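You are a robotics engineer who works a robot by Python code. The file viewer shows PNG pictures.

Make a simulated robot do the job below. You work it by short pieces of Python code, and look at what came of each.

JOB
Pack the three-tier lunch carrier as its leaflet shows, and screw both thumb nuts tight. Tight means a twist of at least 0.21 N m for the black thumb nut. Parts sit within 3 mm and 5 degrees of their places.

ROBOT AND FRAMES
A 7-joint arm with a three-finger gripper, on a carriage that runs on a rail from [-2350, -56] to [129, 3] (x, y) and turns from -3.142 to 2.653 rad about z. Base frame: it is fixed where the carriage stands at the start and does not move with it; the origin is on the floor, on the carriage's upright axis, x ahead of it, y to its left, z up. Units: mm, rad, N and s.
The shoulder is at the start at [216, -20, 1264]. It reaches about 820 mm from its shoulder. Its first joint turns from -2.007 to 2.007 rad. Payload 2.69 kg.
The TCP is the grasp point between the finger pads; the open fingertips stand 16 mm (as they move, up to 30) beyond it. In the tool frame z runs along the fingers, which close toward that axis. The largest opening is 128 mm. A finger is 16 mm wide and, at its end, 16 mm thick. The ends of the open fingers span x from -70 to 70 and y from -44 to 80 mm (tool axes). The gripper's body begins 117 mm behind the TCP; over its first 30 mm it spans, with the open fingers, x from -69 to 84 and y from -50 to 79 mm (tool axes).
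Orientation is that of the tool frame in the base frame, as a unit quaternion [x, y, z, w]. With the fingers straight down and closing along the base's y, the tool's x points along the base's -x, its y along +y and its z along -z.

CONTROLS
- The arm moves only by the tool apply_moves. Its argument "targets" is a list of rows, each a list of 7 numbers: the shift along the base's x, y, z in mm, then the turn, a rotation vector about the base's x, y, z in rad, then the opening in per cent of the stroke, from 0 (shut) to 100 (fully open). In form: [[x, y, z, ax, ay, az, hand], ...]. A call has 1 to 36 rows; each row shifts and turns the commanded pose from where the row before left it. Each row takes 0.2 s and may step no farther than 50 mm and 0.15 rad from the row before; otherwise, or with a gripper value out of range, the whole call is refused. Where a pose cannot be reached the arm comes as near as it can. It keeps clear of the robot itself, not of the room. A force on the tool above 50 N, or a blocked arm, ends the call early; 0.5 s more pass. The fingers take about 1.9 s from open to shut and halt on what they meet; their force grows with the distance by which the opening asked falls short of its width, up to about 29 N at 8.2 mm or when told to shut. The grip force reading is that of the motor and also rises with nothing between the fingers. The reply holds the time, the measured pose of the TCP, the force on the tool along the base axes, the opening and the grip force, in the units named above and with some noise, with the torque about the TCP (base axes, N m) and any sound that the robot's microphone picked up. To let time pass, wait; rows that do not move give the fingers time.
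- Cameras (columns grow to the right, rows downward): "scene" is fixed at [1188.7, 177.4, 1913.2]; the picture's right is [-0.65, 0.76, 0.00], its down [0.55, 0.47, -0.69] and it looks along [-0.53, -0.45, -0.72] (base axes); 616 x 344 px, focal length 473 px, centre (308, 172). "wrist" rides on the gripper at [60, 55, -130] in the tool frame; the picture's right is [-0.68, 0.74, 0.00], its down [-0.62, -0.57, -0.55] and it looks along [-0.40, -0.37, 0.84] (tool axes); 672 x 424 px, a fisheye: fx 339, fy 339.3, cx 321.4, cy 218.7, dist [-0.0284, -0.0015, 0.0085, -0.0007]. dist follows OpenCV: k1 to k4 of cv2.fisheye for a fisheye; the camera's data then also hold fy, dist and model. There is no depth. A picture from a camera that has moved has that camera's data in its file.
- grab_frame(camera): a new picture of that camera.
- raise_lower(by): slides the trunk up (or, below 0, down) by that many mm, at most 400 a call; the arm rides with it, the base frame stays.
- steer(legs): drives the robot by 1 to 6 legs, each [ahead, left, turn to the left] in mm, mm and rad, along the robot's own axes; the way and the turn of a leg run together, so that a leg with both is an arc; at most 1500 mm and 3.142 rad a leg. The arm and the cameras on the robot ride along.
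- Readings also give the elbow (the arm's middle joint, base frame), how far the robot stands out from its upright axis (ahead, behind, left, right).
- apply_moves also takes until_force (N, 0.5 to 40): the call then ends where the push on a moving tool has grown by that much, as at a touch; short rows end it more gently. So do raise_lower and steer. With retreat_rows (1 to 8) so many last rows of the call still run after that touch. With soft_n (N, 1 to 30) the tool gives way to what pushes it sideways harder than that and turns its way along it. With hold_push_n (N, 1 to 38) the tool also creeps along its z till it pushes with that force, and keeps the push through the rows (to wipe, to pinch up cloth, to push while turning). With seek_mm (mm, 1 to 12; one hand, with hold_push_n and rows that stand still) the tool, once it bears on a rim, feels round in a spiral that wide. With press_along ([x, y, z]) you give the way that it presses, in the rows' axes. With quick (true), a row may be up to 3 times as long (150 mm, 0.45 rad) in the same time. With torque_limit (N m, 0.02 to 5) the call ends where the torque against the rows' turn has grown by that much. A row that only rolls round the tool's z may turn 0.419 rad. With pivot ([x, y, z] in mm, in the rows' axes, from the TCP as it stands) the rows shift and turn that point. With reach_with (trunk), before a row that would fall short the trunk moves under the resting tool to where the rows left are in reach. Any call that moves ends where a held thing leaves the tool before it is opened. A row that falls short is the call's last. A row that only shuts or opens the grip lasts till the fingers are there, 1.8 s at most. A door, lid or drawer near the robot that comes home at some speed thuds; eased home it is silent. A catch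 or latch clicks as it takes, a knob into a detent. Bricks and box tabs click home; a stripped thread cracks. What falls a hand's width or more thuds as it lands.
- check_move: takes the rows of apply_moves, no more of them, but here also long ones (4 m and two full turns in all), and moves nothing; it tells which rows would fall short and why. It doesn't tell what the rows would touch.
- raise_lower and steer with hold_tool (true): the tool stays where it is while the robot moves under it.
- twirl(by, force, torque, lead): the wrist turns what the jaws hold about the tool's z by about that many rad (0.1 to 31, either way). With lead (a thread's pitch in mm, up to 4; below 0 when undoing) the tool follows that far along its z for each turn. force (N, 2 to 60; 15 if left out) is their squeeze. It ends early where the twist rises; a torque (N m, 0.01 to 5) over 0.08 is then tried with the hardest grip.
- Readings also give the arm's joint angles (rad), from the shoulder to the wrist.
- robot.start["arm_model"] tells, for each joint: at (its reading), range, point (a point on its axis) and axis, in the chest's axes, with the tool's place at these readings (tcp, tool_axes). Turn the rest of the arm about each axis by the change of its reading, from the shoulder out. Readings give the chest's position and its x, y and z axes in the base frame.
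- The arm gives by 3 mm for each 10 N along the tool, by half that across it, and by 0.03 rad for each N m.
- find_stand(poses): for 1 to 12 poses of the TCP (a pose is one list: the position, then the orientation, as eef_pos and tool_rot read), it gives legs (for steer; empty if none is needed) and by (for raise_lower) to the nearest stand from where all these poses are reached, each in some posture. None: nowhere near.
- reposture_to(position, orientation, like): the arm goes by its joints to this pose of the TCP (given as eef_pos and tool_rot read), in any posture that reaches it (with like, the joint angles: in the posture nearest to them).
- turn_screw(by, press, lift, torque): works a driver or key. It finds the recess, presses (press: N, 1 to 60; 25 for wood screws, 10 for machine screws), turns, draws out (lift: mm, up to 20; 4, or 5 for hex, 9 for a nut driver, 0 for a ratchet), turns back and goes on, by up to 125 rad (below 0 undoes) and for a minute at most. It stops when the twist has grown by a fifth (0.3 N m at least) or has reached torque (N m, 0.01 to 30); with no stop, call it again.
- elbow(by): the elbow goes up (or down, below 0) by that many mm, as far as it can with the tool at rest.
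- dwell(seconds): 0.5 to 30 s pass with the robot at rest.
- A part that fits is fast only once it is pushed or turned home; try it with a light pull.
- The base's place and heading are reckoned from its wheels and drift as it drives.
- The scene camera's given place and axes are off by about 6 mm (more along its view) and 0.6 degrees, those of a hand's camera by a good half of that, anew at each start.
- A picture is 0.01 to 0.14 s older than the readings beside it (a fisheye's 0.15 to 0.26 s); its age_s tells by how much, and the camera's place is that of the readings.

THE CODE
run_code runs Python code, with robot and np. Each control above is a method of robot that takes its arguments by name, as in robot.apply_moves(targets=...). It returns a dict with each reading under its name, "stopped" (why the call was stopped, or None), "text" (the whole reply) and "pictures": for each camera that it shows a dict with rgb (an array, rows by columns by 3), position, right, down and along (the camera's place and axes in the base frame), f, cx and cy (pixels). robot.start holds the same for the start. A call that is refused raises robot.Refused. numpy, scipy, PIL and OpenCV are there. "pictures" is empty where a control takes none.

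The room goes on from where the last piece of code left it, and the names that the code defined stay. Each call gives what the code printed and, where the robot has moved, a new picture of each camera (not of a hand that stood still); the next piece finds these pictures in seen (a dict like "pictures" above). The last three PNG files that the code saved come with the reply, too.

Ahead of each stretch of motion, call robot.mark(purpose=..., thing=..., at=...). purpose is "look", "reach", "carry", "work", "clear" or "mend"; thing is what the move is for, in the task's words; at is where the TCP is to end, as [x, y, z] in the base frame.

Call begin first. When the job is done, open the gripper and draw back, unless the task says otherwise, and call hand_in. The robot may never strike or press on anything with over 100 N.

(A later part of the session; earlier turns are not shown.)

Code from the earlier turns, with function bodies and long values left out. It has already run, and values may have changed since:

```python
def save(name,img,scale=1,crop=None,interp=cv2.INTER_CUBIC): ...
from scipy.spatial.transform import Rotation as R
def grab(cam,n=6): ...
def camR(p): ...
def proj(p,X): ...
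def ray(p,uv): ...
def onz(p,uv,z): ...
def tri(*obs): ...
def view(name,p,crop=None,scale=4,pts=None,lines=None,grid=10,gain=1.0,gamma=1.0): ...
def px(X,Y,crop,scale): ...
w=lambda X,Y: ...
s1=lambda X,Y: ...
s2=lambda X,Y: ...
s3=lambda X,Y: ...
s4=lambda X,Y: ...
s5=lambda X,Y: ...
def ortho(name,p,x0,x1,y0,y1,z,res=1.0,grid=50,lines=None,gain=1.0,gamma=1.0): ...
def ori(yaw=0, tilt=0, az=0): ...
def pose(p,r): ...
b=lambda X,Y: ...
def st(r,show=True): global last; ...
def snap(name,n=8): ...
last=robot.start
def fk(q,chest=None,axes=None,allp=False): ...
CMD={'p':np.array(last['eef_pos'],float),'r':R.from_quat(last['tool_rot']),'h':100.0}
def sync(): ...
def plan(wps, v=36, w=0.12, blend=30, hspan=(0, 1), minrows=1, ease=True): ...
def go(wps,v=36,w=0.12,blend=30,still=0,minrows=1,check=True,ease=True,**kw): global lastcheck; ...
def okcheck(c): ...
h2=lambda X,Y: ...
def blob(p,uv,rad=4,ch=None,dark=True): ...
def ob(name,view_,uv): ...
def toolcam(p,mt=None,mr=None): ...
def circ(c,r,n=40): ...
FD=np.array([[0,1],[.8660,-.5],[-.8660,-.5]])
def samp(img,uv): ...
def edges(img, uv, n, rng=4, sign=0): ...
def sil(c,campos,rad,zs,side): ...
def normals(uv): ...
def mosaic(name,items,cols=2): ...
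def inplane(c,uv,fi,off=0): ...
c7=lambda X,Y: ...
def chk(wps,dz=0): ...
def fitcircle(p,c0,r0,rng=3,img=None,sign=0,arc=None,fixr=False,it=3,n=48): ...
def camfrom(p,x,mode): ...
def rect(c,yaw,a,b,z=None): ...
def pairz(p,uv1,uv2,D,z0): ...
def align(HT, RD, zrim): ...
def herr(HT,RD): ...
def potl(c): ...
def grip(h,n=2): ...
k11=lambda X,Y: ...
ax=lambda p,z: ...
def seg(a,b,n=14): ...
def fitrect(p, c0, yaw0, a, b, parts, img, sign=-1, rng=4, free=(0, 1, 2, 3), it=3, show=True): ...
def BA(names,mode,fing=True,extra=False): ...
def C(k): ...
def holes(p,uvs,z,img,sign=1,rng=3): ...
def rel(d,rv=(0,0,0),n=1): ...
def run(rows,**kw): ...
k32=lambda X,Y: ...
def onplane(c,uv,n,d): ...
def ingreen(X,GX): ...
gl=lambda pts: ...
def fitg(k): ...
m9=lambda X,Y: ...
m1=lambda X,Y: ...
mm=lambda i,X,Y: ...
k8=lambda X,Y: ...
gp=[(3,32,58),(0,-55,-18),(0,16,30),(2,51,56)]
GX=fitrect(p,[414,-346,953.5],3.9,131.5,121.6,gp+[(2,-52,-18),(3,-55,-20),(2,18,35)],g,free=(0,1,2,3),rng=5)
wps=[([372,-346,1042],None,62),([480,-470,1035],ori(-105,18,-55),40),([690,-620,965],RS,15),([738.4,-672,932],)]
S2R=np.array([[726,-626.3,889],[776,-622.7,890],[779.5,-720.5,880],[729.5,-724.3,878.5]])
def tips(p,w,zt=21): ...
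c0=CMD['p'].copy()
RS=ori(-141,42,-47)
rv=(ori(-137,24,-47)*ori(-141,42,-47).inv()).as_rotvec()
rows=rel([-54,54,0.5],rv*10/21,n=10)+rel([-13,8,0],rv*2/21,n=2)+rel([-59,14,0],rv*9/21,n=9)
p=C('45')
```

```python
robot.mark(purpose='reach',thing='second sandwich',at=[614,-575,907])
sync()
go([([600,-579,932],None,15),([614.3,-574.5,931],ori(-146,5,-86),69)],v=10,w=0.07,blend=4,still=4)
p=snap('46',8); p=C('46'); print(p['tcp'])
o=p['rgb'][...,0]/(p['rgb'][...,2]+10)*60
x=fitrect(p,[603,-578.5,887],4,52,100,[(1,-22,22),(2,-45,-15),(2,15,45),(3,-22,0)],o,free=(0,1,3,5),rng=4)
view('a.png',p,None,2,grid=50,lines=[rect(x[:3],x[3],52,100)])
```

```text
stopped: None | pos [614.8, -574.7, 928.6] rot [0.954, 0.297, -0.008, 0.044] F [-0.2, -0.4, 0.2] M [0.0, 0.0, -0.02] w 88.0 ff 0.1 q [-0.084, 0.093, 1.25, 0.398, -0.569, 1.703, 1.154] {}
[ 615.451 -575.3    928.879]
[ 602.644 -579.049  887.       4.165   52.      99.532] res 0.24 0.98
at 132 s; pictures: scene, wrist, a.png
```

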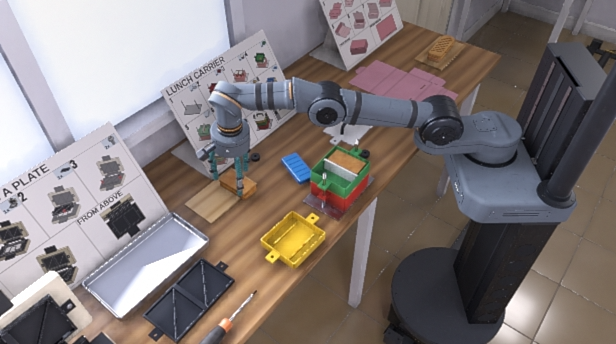

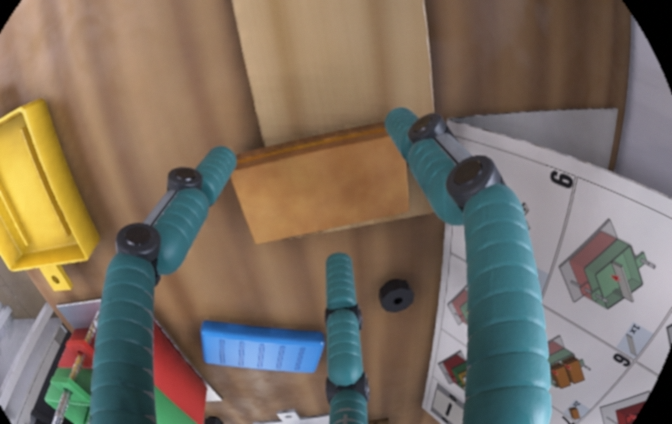

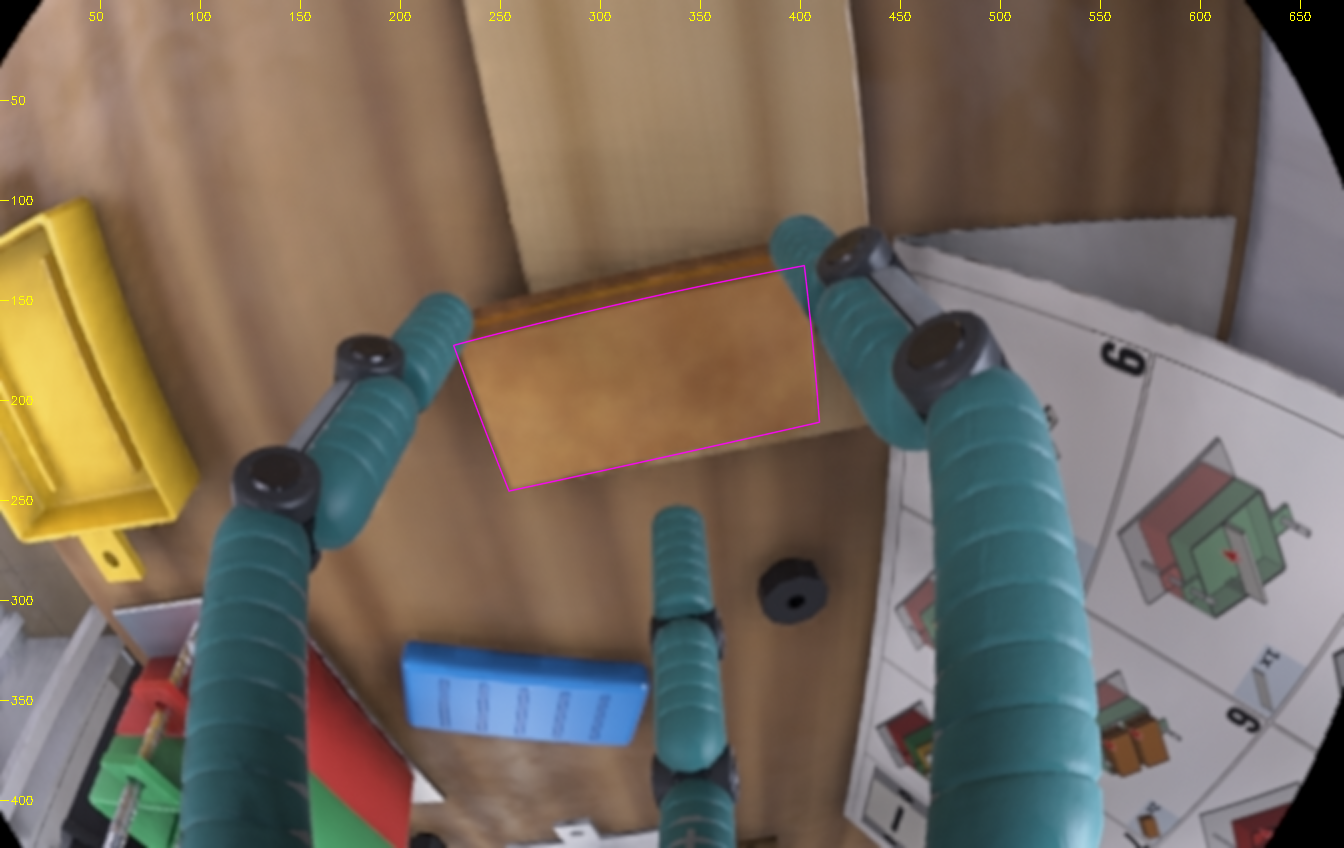

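```python
go([(CMD['p']+[-1.3,-0.5,-22],)],v=10,still=1)
grip(53,2)
p=snap('47',6); p=C('47'); print(p['tcp']); o=p['rgb'][...,0]/(p['rgb'][...,2]+10)*60
x=fitrect(p,[602.8,-579,887],4,52,100,[(1,-22,10),(2,-45,-15),(2,15,45),(3,-22,-8)],o,free=(0,1,3,5),rng=4)
view('b.png',p,(150,80,500,300),3.5,grid=20,lines=[rect(x[:3],x[3],52,100)])
SWC=p['rot'].inv().apply(np.array([x[:3],x[:3]+R.from_euler('z',x[3],degrees=True).apply([0,50,0])])-p['tcp'])
assert last['gripper_width']>72
robot.mark(purpose='carry',thing='second sandwich',at=[458,-341,990])
go([([608,-568,945],),([455,-480,1020],),([440,-352,1020],),([457.5,-340.5,1008],),([457.5,-340.5,993],)],v=27,blend=14,still=3)
p=snap('48',8); p=C('48'); print(p['tcp']); view('a.png',p,None,2,grid=50,lines=[rect([414.3,-345.8,954],3.9,GX[4],GX[5])])
```

```text
stopped: None | pos [613.9, -574.7, 908.9] rot [0.954, 0.297, -0.008, 0.044] F [0.9, -0.4, -0.7] M [-0.03, 0.06, -0.01] w 88.0 ff 0.0 q [-0.147, 0.175, 1.255, 0.48, -0.52, 1.59, 1.183] {}
stopped: None | pos [614.0, -574.5, 909.2] rot [0.955, 0.293, -0.008, 0.044] F [0.7, -0.5, -0.1] M [0.01, -0.01, -0.01] w 73.4 ff 17.0 q [-0.145, 0.173, 1.257, 0.475, -0.524, 1.595, 1.192] {}
[ 614.234 -575.132  908.619]
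[ 603.116 -577.221  887.       4.604   52.      97.377] res 0.31 0.94
stopped: None | pos [455.7, -341.7, 997.7] rot [0.955, 0.294, -0.017, 0.044] F [0.3, -0.1, 15.1] M [-0.03, 0.6, -0.02] w 73.9 ff 19.0 q [-0.864, 1.114, 0.253, 2.04, -0.305, 0.895, 1.244] {}
[ 456.034 -341.534  997.523]
at 139 s; pictures: scene, wrist, b.png, a.png
```

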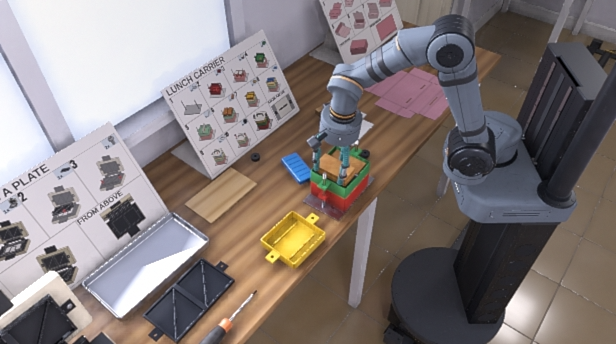

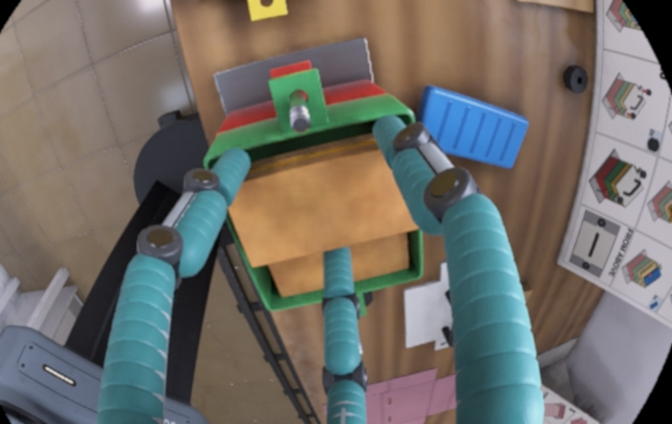

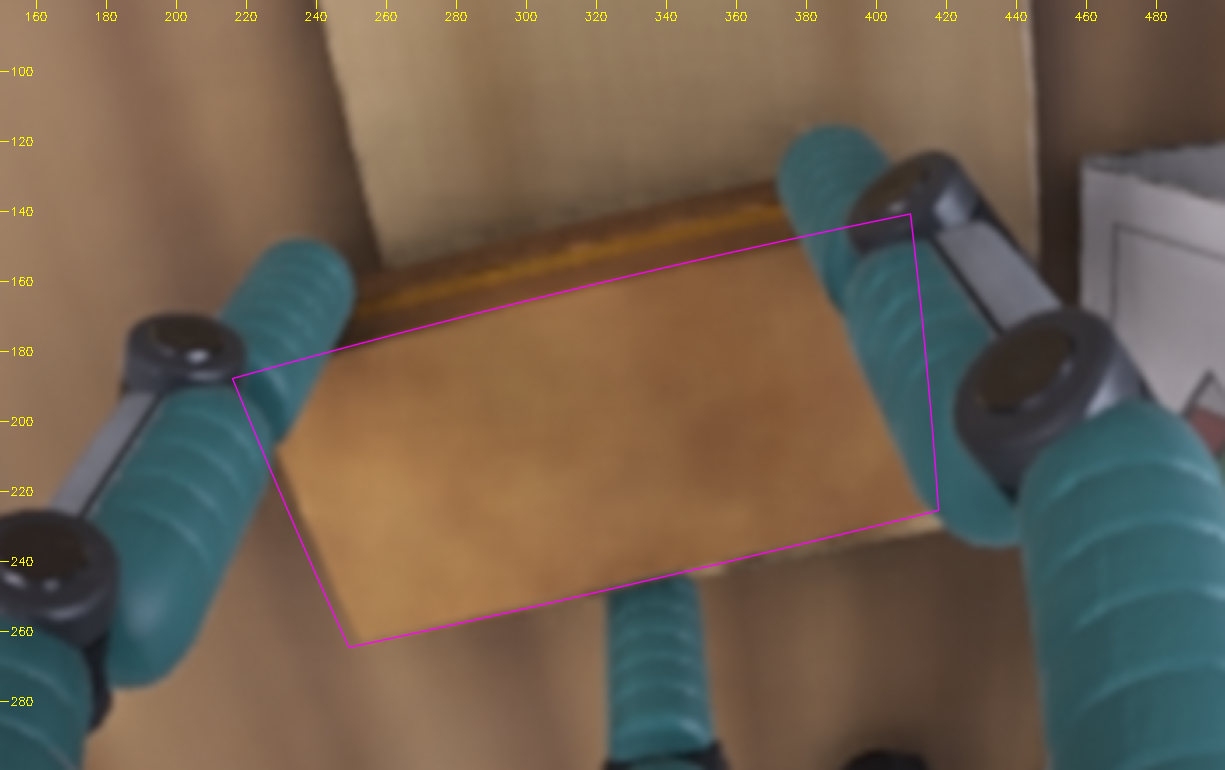

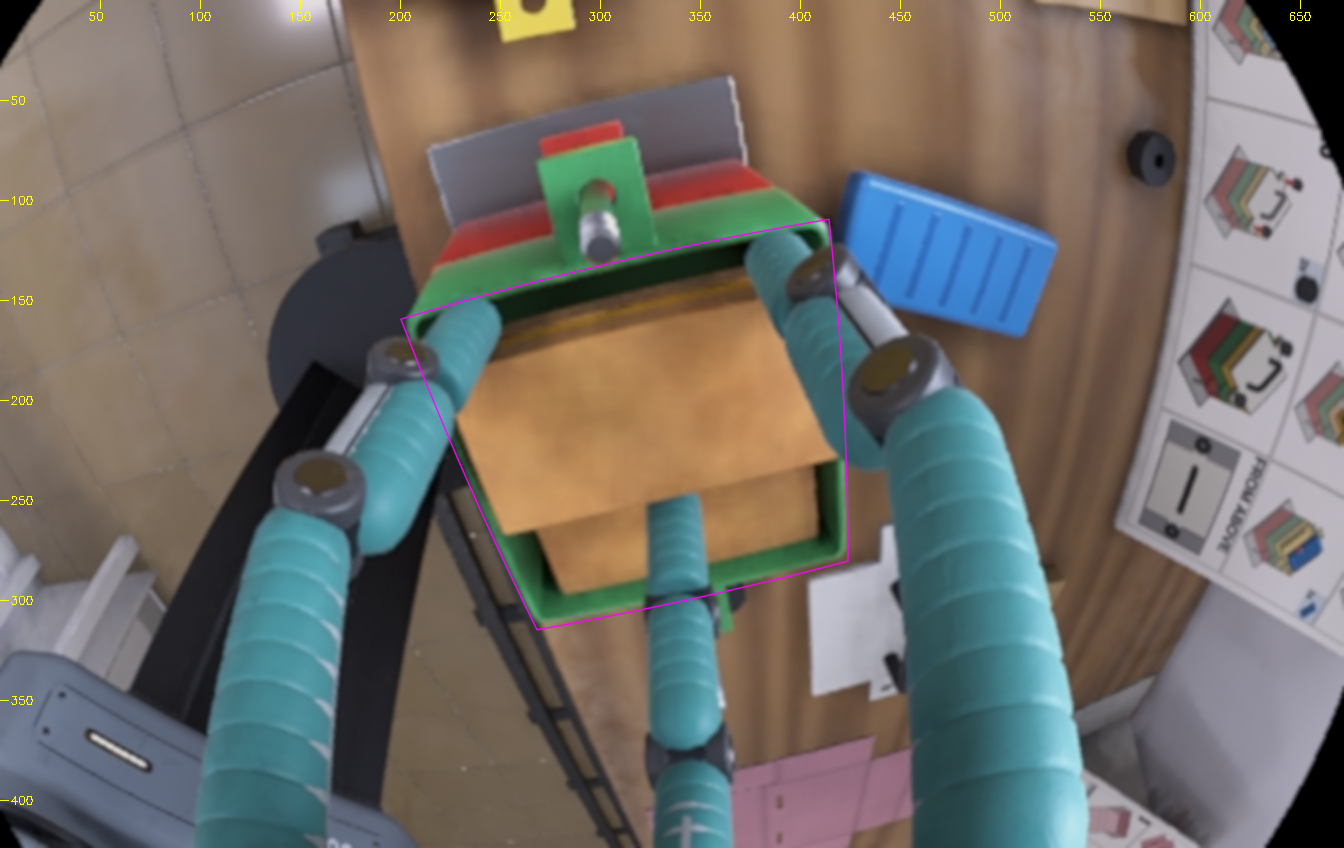

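```python
robot.mark(purpose='mend',thing='second sandwich',at=[460,-341,1000])
run(rel([0,0,6],n=2)+rel([2.5,0,1])+rel([0,0,0],n=2))
p=snap('49',8); p=C('49'); print(p['tcp']); g=p['rgb'][...,1]-p['rgb'][...,0]
gp2=[(1,-55,-5),(2,18,55),(2,-55,-22),(3,-55,-15)]
GX=fitrect(p,[414.3,-345.8,954],3.9,131.5,121.6,gp2,g,free=(0,1,2,3),rng=5)
print(ingreen(p['tcp']+p['rot'].apply(SWC),GX))
view('a.png',p,(170,50,470,330),4,grid=20,lines=[rect(GX[:3],GX[3],GX[4],GX[5]),rect(gl([-34.7,-1.5,-8]),GX[3]+.5,52,100)])
```

```text
stopped: None | pos [460.4, -340.2, 999.9] rot [0.955, 0.294, -0.008, 0.043] F [-0.3, 0.0, -0.7] M [-0.03, -0.01, 0.03] w 73.6 ff 18.2 q [-0.86, 1.11, 0.246, 2.039, -0.283, 0.901, 1.227] {}
[ 460.51  -340.236  999.194]
[ 414.92  -345.698  954.534    3.962  131.5    121.6  ] res 0.11 0.98
[[34.64   0.984 23.032]
 [34.014 50.98  23.067]]
at 140 s; pictures: scene, wrist, a.png
```

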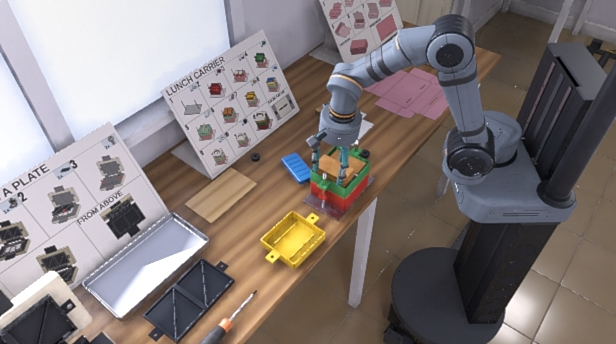

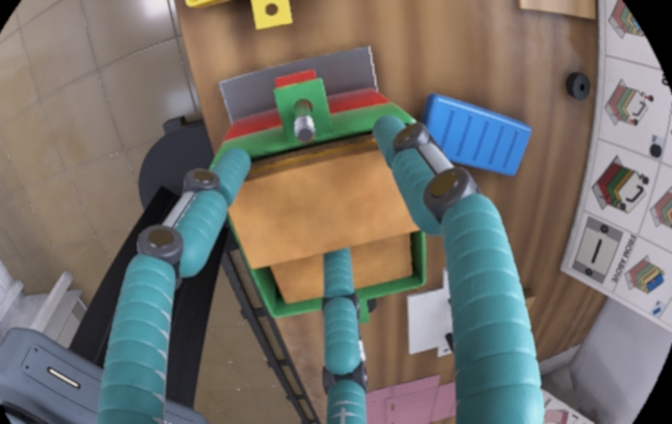

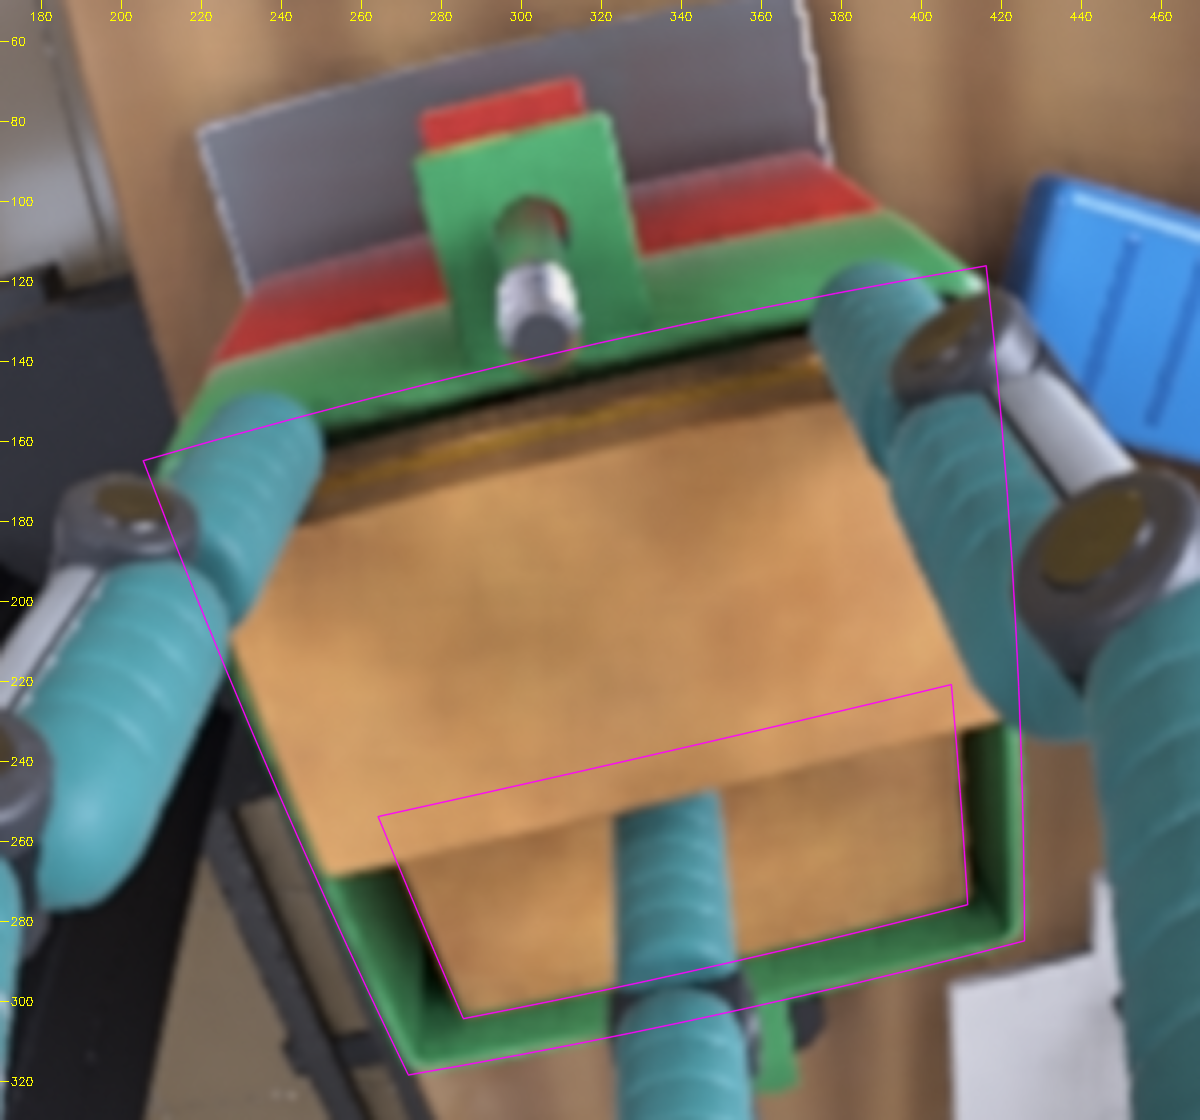

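```python
robot.mark(purpose='carry',thing='second sandwich',at=[459,-340,990])
run(rel([-0.8,0.3,-9],n=4)+rel([0,0,0],n=2),until_force=3)
p=snap('50',8); p=C('50'); print(p['tcp']); g=p['rgb'][...,1]-p['rgb'][...,0]
GX=fitrect(p,[414.3,-345.8,954],3.9,131.5,121.6,gp2,g,free=(0,1,2,3),rng=5)
cc=ingreen(p['tcp']+p['rot'].apply(SWC),GX)[0]+[-0.3,-1.5,0]; print(cc)
assert abs(cc[0]-32.5)<1.6 and abs(cc[1])<1.8
robot.mark(purpose='clear',thing='second sandwich',at=[459,-340,1000])
grip(64,2)
p=snap('51',8); p=C('51'); g=p['rgb'][...,1]-p['rgb'][...,0]
GX=fitrect(p,[414.3,-345.8,954],3.9,131.5,121.6,gp2,g,free=(0,1,2,3),rng=5)
view('a.png',p,(170,70,470,350),4,grid=20,lines=[rect(GX[:3],GX[3],GX[4],GX[5]),rect(gl([-32.5,0,-9]),GX[3],52,100),rect(gl([32.5,0,-9]),GX[3],52,100)])
```

```text
stopped: None | pos [458.3, -339.0, 990.1] rot [0.955, 0.293, -0.008, 0.043] F [0.4, -0.6, -0.5] M [0.0, -0.01, -0.01] w 73.6 ff 18.0 q [-0.867, 1.121, 0.264, 2.058, -0.271, 0.857, 1.239] {}
[ 458.99  -338.738  990.076]
[ 413.824 -345.226  954.011    3.717  131.5    121.6  ] res 0.09 0.98
[33.982  0.707 14.433]
stopped: None | pos [458.4, -339.0, 990.1] rot [0.955, 0.293, -0.008, 0.043] F [-0.6, 0.4, 0.7] M [0.01, 0.04, 0.0] w 81.4 ff 0.1 q [-0.867, 1.121, 0.264, 2.058, -0.271, 0.857, 1.239] {}
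[ 413.883 -345.271  954.28     3.72   131.5    121.6  ] res 0.09 0.98
at 142 s; pictures: scene, wrist, a.png
```

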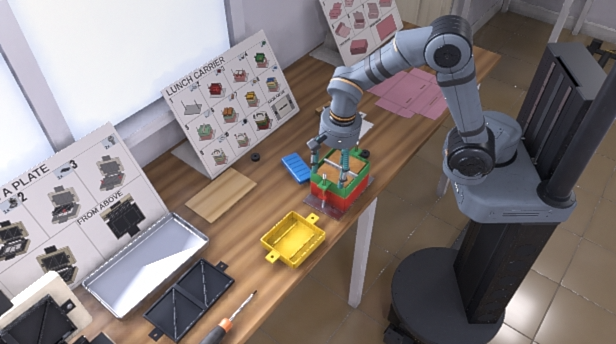

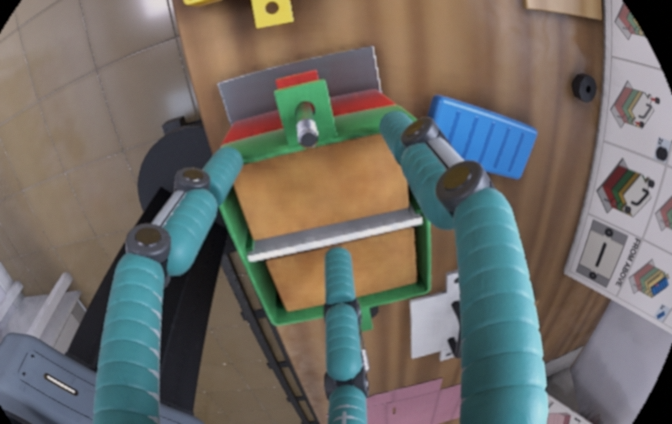

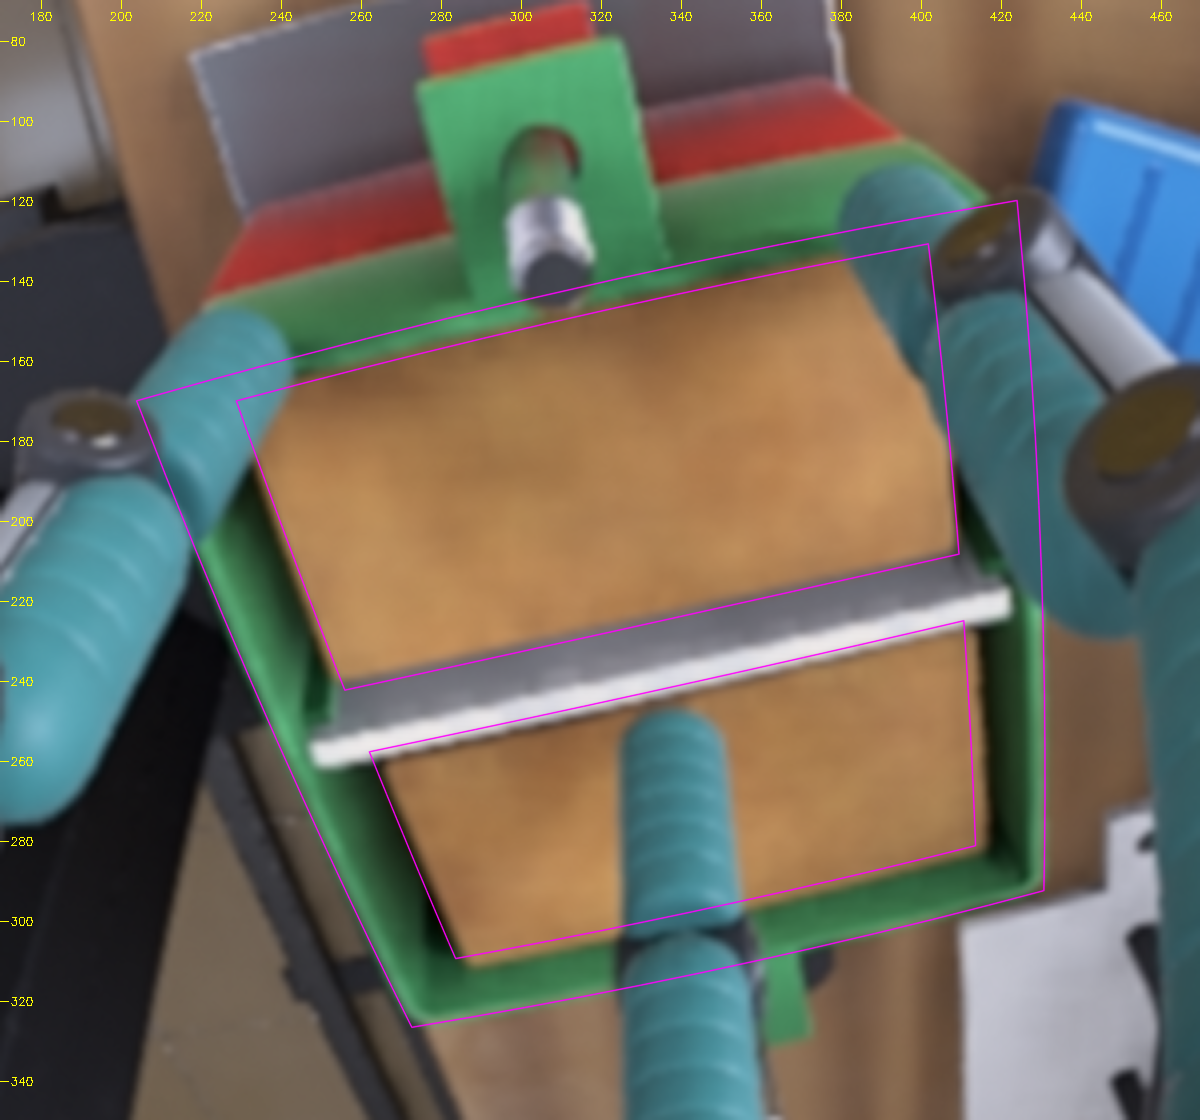

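```python
def relcam(p,G):
    q=dict(p); Rz=R.from_euler('z',-G[3],degrees=True); q['position']=Rz.apply(p['position']-G[:3])
    for n in ['right','down','along']: q[n]=Rz.apply(p[n])
    q['tcp']=Rz.apply(p['tcp']-G[:3]); q['rot']=Rz*p['rot']; return q
G51=GX.copy(); p42=C('42'); G42=fitrect(p42,[416,-345.5,954],3.9,131.5,121.6,gp+[(2,-52,-18),(3,-55,-20),(2,18,35)],p42['rgb'][...,1]-p42['rgb'][...,0],free=(0,1,2,3),rng=3)
a42=relcam(p42,G42); a51=relcam(C('51'),G51); f42=lambda X,Y:px(X,Y,(150,0),3.2); f51=lambda X,Y:px(X,Y,(170,70),4)
print(tri((a42,f42(282,417)),(a51,f51(468,968))),tri((a42,f42(661,742)),(a51,f51(989,850))))
print('divider end',tri((a42,f42(519,131)),(a51,f51(313,756))))
for z in (-8,-10,-12):
    x1=fitrect(a42,onz(a42,proj(a42,[-35,-2,-9]),z)[0],.5,52,100,[(0,5,45),(1,-22,22),(2,-45,45),(3,-22,12)],a42['rgb'][...,0],free=(0,1,3,4,5),rng=4)
    x2=fitrect(a51,onz(a51,proj(a51,[-35,-2,-9]),z)[0],.5,52,100,[(1,-22,18),(2,-45,-12),(2,18,45),(3,-22,18)],a51['rgb'][...,0],free=(0,1,3,5),rng=4)
    x3=fitrect(a51,onz(a51,proj(a51,[34,0,-9]),z)[0],0,52,100,[(1,-22,10),(2,-45,45),(3,-22,-8)],a51['rgb'][...,0]-a51['rgb'][...,2],free=(0,1,3,5),rng=4)
```

```text
[ 416.153 -345.523  953.955    3.908  131.5    121.6  ] res 0.13 1.0
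(array([-60.455,  48.1  ,  -7.737]), [0.07, 0.07]) (array([-59.551, -52.336,  -8.065]), [0.16, 0.16])
divider end (array([ 0.725, 56.624, -1.101]), [0.04, 0.04])
[-34.707  -1.496  -8.      0.484  51.795 100.481] res 0.06 1.0
[-34.014  -1.77   -8.      0.695  52.    100.524] res 0.08 1.0
[ 34.393   0.418  -8.     -0.5    52.    100.559] res 0.08 1.0
[-35.243  -2.423 -10.      0.489  52.418 101.662] res 0.06 1.0
[-36.126  -1.756 -10.      0.709  52.    101.676] res 0.08 1.0
[ 33.064   0.458 -10.     -0.495  52.    101.713] res 0.06 1.0
[-35.773  -3.353 -12.      0.509  53.046 102.866] res 0.07 1.0
[-38.235  -1.738 -12.      0.706  52.    102.834] res 0.08 1.0
[ 31.74    0.503 -12.     -0.487  52.    102.886] res 0.05 1.0
at 142 s; pictures: none, as the robot has not moved
```

```python
robot.mark(purpose='work',thing='second sandwich',at=[446,-343,975])
sync(); GX=G51
t=gl([34,0.4,0])
go([([t[0],t[1],991],ori(-146),0)],v=2,w=0.02,ease=False)
run(rel([0,0,-10],n=2)+rel([0,0,-9],n=5),until_force=2.5)
def meas(k,which):
    p=snap(k,5); p=C(k); g=p['rgb'][...,1]-p['rgb'][...,0]
    G=fitrect(p,[414,-345.4,954.2],3.8,131.5,121.6,which[0],g,free=(0,1,2,3),rng=5); a=relcam(p,G)
    xs=[fitrect(a,[*c,-8],0,51.8,100.5,parts,a['rgb'][...,0]-0.5*a['rgb'][...,2],free=(0,1,3),rng=5) for c,parts in which[1:]]
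    print('tcp',a['tcp']); view('a.png',a,(130,20,520,350),3.3,grid=20,lines=[rect([0,0,0],0,131.5,121.6)]+[rect(x[:3],x[3],51.8,100.5) for x in xs]); return G,xs
w2=[[(1,15,55),(2,-8,-22),(2,-57,-50),(3,-55,55)],((34.4,0.4),[(1,0,22),(2,-47,-35),(3,-22,22)])]
G,xs=meas('52',w2)
```

```text
stopped: None | pos [448.3, -343.0, 990.1] rot [0.956, 0.294, 0.001, 0.001] F [0.2, -0.7, -0.4] M [0.03, -0.02, -0.01] w 2.4 ff 28.3 q [-0.787, 1.086, 0.293, 2.005, -0.26, 0.981, 1.122] {}
stopped: stopped in row 7: the force on the tool changed by as much as was asked; the commanded pose now lies on the row's line, as far along as the tool got | pos [449.5, -345.0, 974.6] rot [0.956, 0.294, 0.002, 0.001] F [0.2, 0.3, 0.6] M [0.03, 0.01, 0.03] w 2.4 ff 29.2 q [-0.794, 1.096, 0.332, 2.026, -0.239, 0.911, 1.14] {}
[ 415.805 -346.082  955.105    3.644  131.5    121.6  ] res 0.09 0.95
[ 33.619   0.338  -8.     -0.558  51.8   100.5  ] res 0.15 1.0
tcp [33.357 -0.728 19.379]
at 146 s; pictures: scene, wrist, a.png
```

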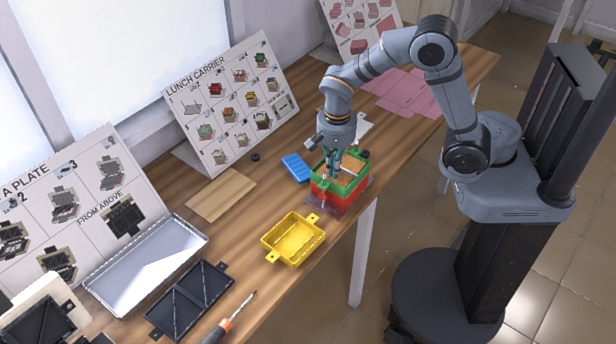

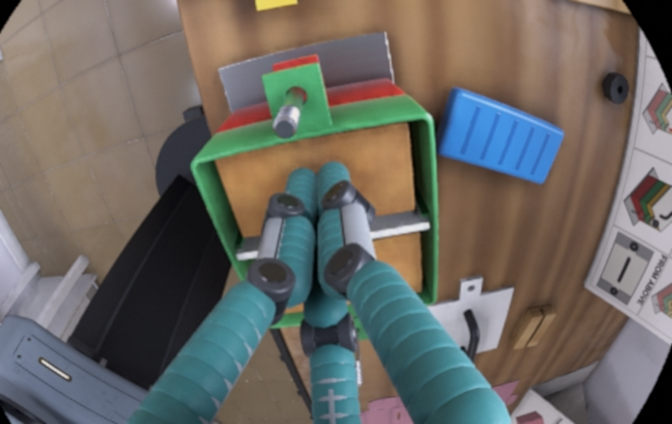

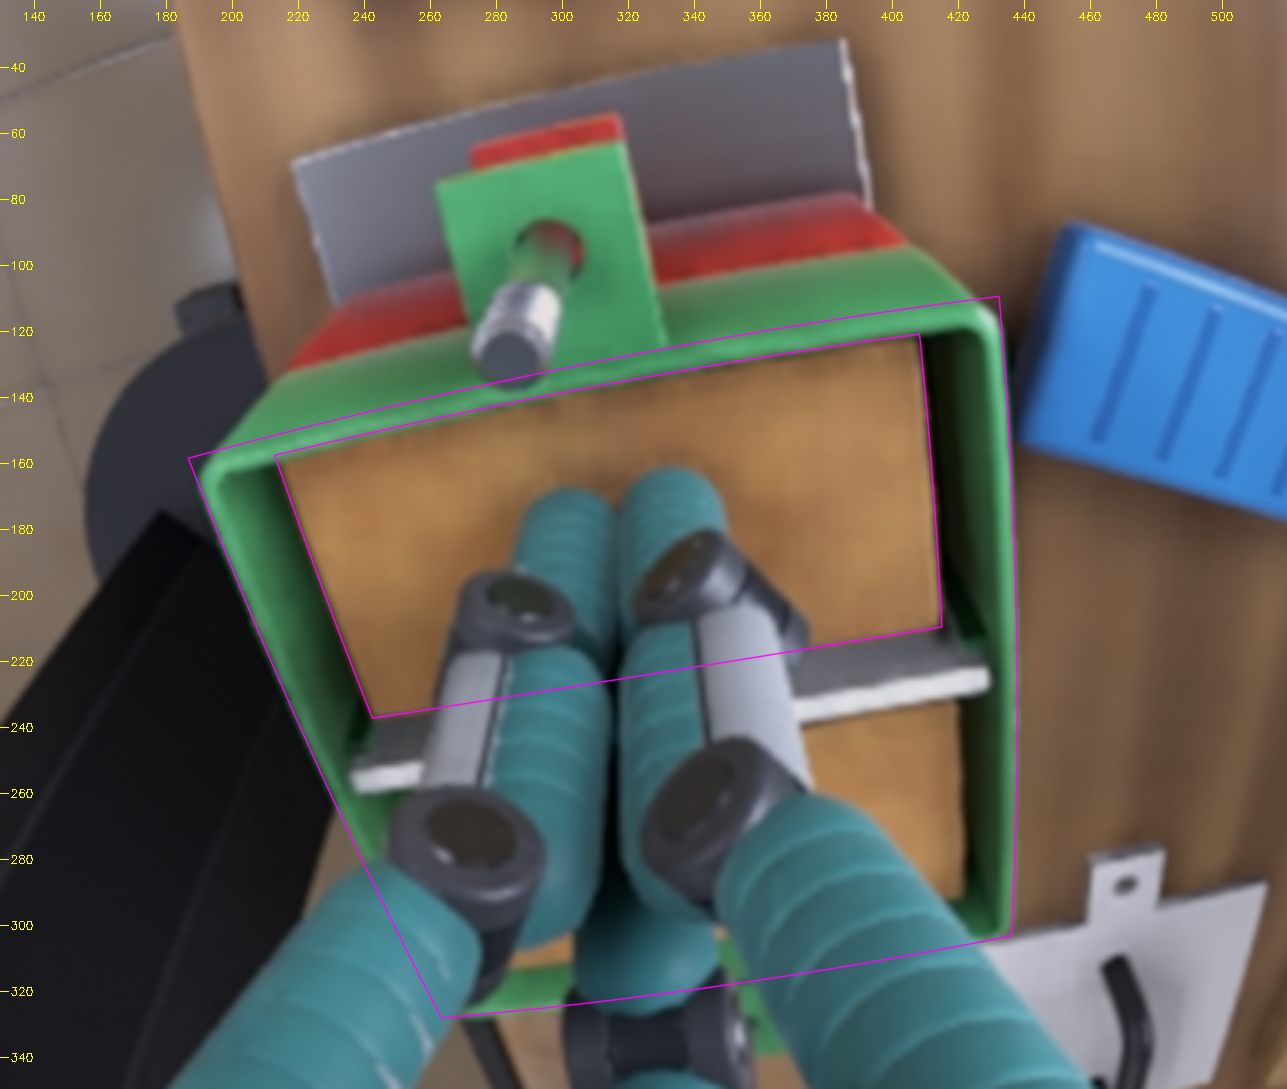

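```python
run(rel([0,0,-0.5])+rel([-2.2,-0.3,0],n=2)+rel([0,0,0],n=2))
w2=[[(1,0,55),(2,28,55),(2,-57,-52),(3,-55,55)],((33,0.4),[(1,-22,22),(2,-47,-30),(2,41,47),(3,-22,22)])]
G,xs=meas('53',w2)
```

```text
stopped: None | pos [445.6, -343.8, 974.3] rot [0.956, 0.294, 0.002, 0.001] F [0.4, -0.3, -0.3] M [-0.01, -0.04, -0.01] w 2.4 ff 29.1 q [-0.791, 1.1, 0.326, 2.03, -0.239, 0.913, 1.133] {}
[ 415.252 -344.769  954.1      3.721  131.5    121.6  ] res 0.08 0.99
[ 34.095   0.285  -8.     -0.415  51.8   100.5  ] res 0.17 1.0
tcp [31.443 -1.23  20.435]
at 147 s; pictures: scene, wrist, a.png
```

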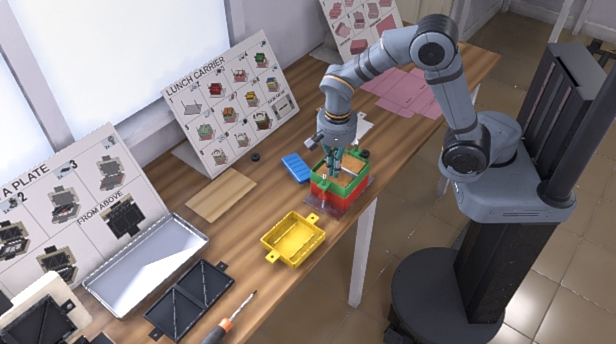

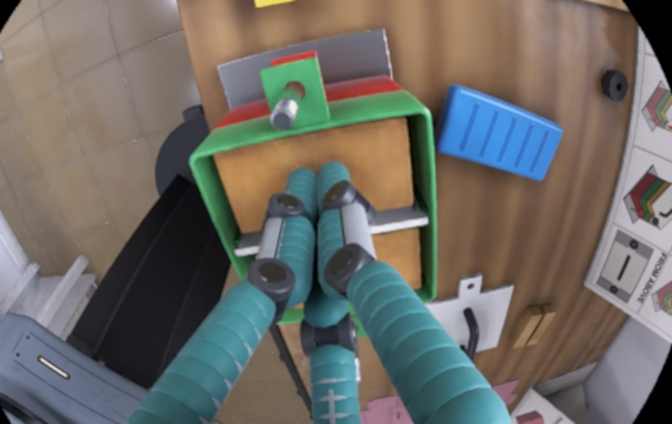

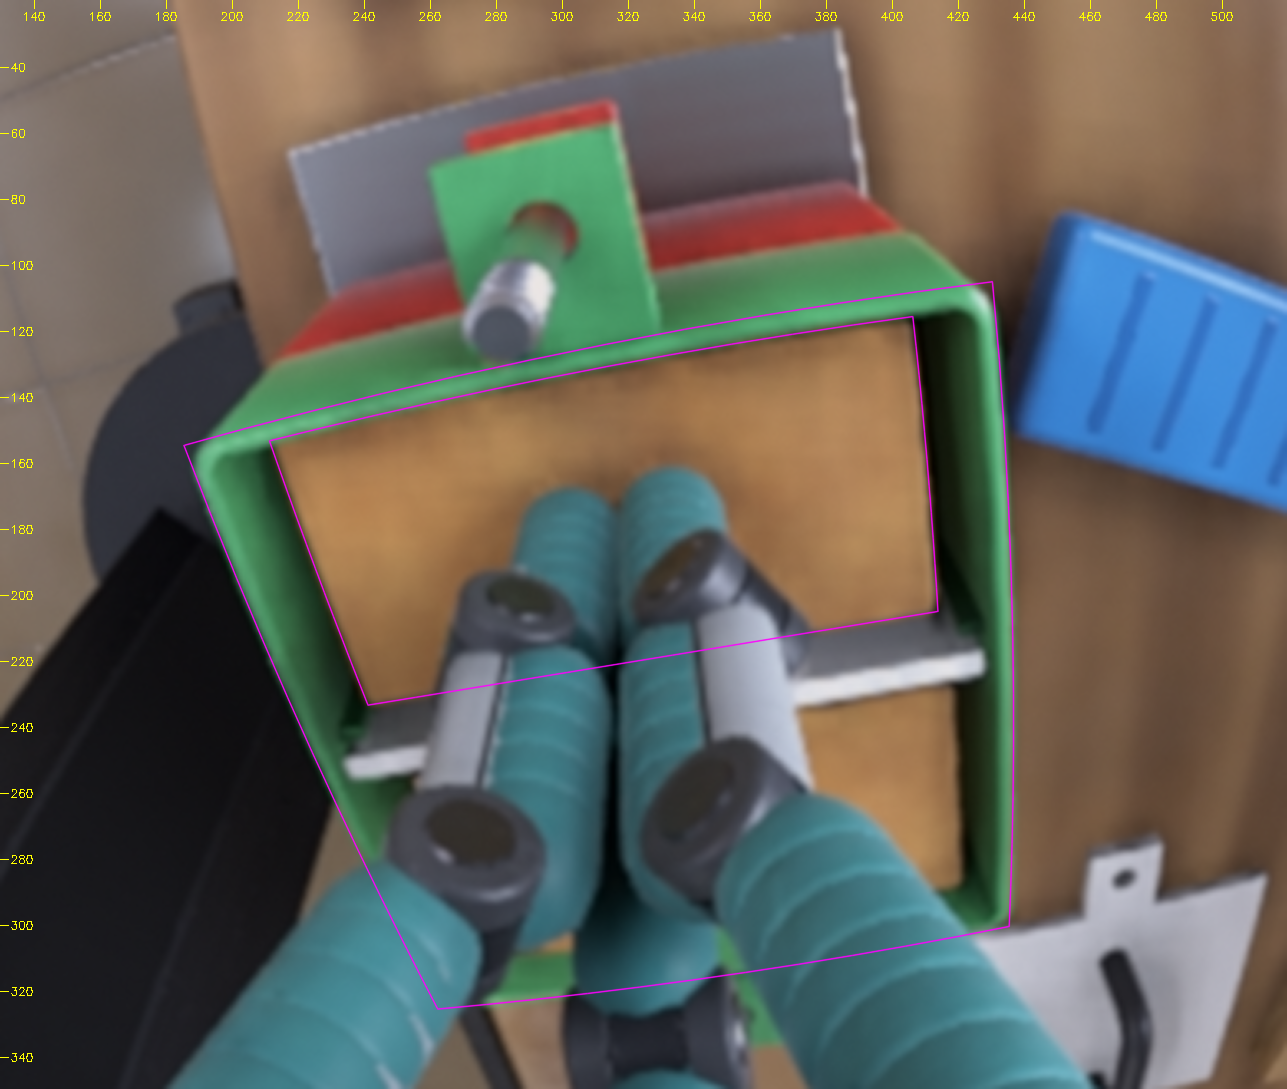

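```python
run(rel([0,0,0],n=3)+rel([-2.0,-0.2,0],n=2)+rel([0,0,0],n=2),hold_push_n=3)
G,xs=meas('53',w2)
```

```text
stopped: None | pos [444.4, -344.2, 973.6] rot [0.956, 0.294, 0.002, 0.002] F [1.2, 1.0, 3.6] M [0.03, 0.01, -0.01] w 2.4 ff 28.6 q [-0.791, 1.103, 0.326, 2.037, -0.236, 0.904, 1.129] {}
[ 414.701 -346.006  954.582    3.694  131.5    121.6  ] res 0.13 1.0
[ 32.805   0.572  -8.     -0.438  51.8   100.5  ] res 0.16 1.0
tcp [30.244 -0.883 19.313]
at 149 s; pictures: scene, wrist, a.png
```

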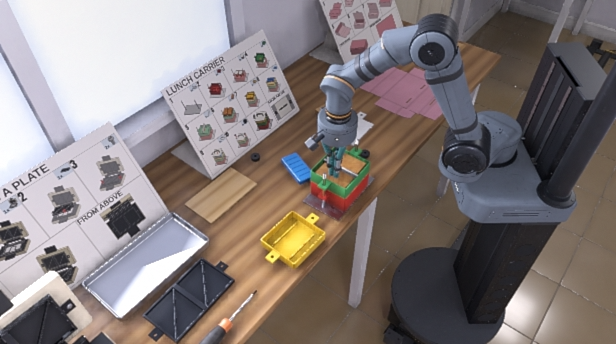

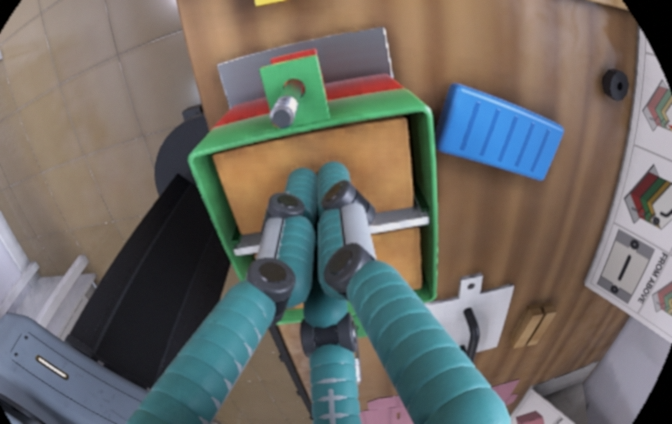

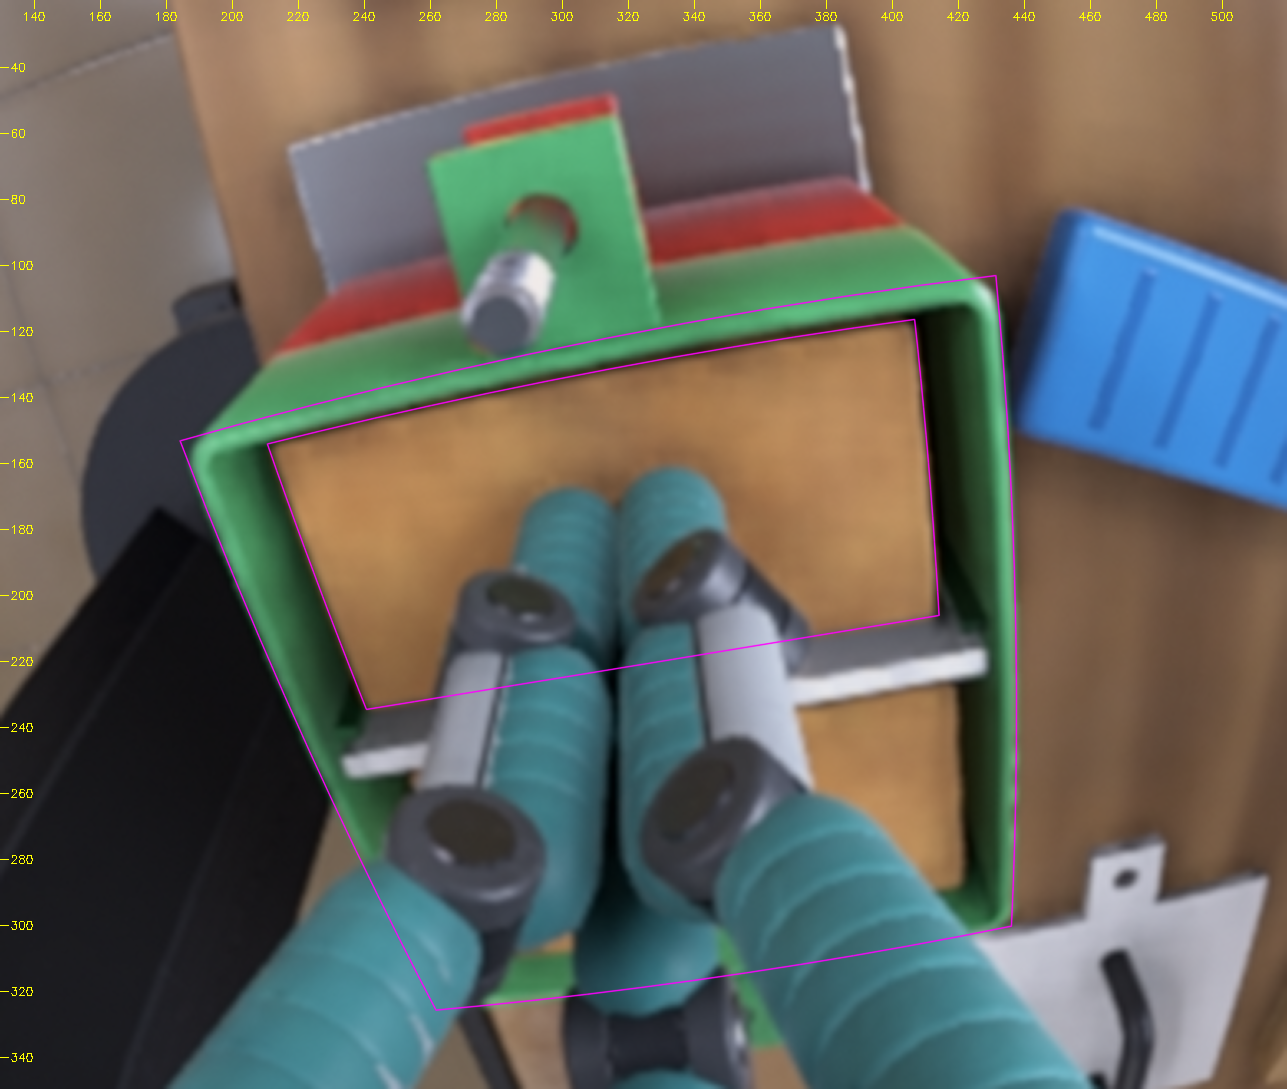

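```python
robot.mark(purpose='work',thing='first sandwich',at=[382,-348,974])
sync(); c0=CMD['p'].copy()
go([(c0+[0,0,16],),(c0+[-63,-5,16],),(c0+[-63,-5,2.5],)],v=14,blend=5,still=1)
run(rel([0,0,0],n=4),hold_push_n=3)
w1=[[(1,-15,55),(2,40,55),(2,-57,-42),(3,-55,55)],((-34,-1.7),[(1,-10,22),(2,-47,-35),(3,-22,20)])]
G,xs=meas('54',w1); d=np.array([-32.5,0])-xs[0][:2]; d=d*(1+0.6/np.linalg.norm(d)); print(d); assert np.linalg.norm(d)<5
run(rel([d[0]-.07*d[1],d[1]+.07*d[0],0],n=2)+rel([0,0,0],n=2),hold_push_n=3)
G,xs=meas('55',w1)
```

```text
stopped: None | pos [380.8, -349.8, 974.3] rot [0.956, 0.294, 0.001, 0.0] F [-0.7, -0.1, 0.1] M [-0.02, 0.03, -0.01] w 2.4 ff 28.8 q [-0.707, 1.206, 0.253, 2.15, -0.223, 0.859, 0.955] {}
stopped: None | pos [381.5, -349.1, 973.5] rot [0.956, 0.294, 0.001, 0.001] F [1.0, 0.2, 2.2] M [0.03, 0.02, 0.0] w 2.4 ff 26.2 q [-0.707, 1.208, 0.255, 2.154, -0.222, 0.852, 0.956] {}
[ 415.263 -345.245  953.623    3.699  131.5    121.6  ] res 0.1 0.99
[-34.508  -1.829  -8.      0.657  51.8   100.5  ] res 0.13 1.0
tcp [-33.956  -2.271  19.651]
[2.452 2.233]
stopped: stopped in row 3: the held thing left the tool; the commanded pose is now the measured one | pos [382.0, -348.6, 973.6] rot [0.956, 0.294, 0.002, 0.001] F [-0.3, 0.4, 1.2] M [0.02, 0.02, 0.01] w 2.4 ff 28.8 q [-0.709, 1.206, 0.253, 2.154, -0.222, 0.853, 0.958] {}
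[ 414.876 -345.546  954.112    3.64   131.5    121.6  ] res 0.11 1.0
[-33.13   -0.769  -8.      0.711  51.8   100.5  ] res 0.1 1.0
tcp [-33.35   -1.589  19.578]
at 153 s; pictures: scene, wrist, a.png
```

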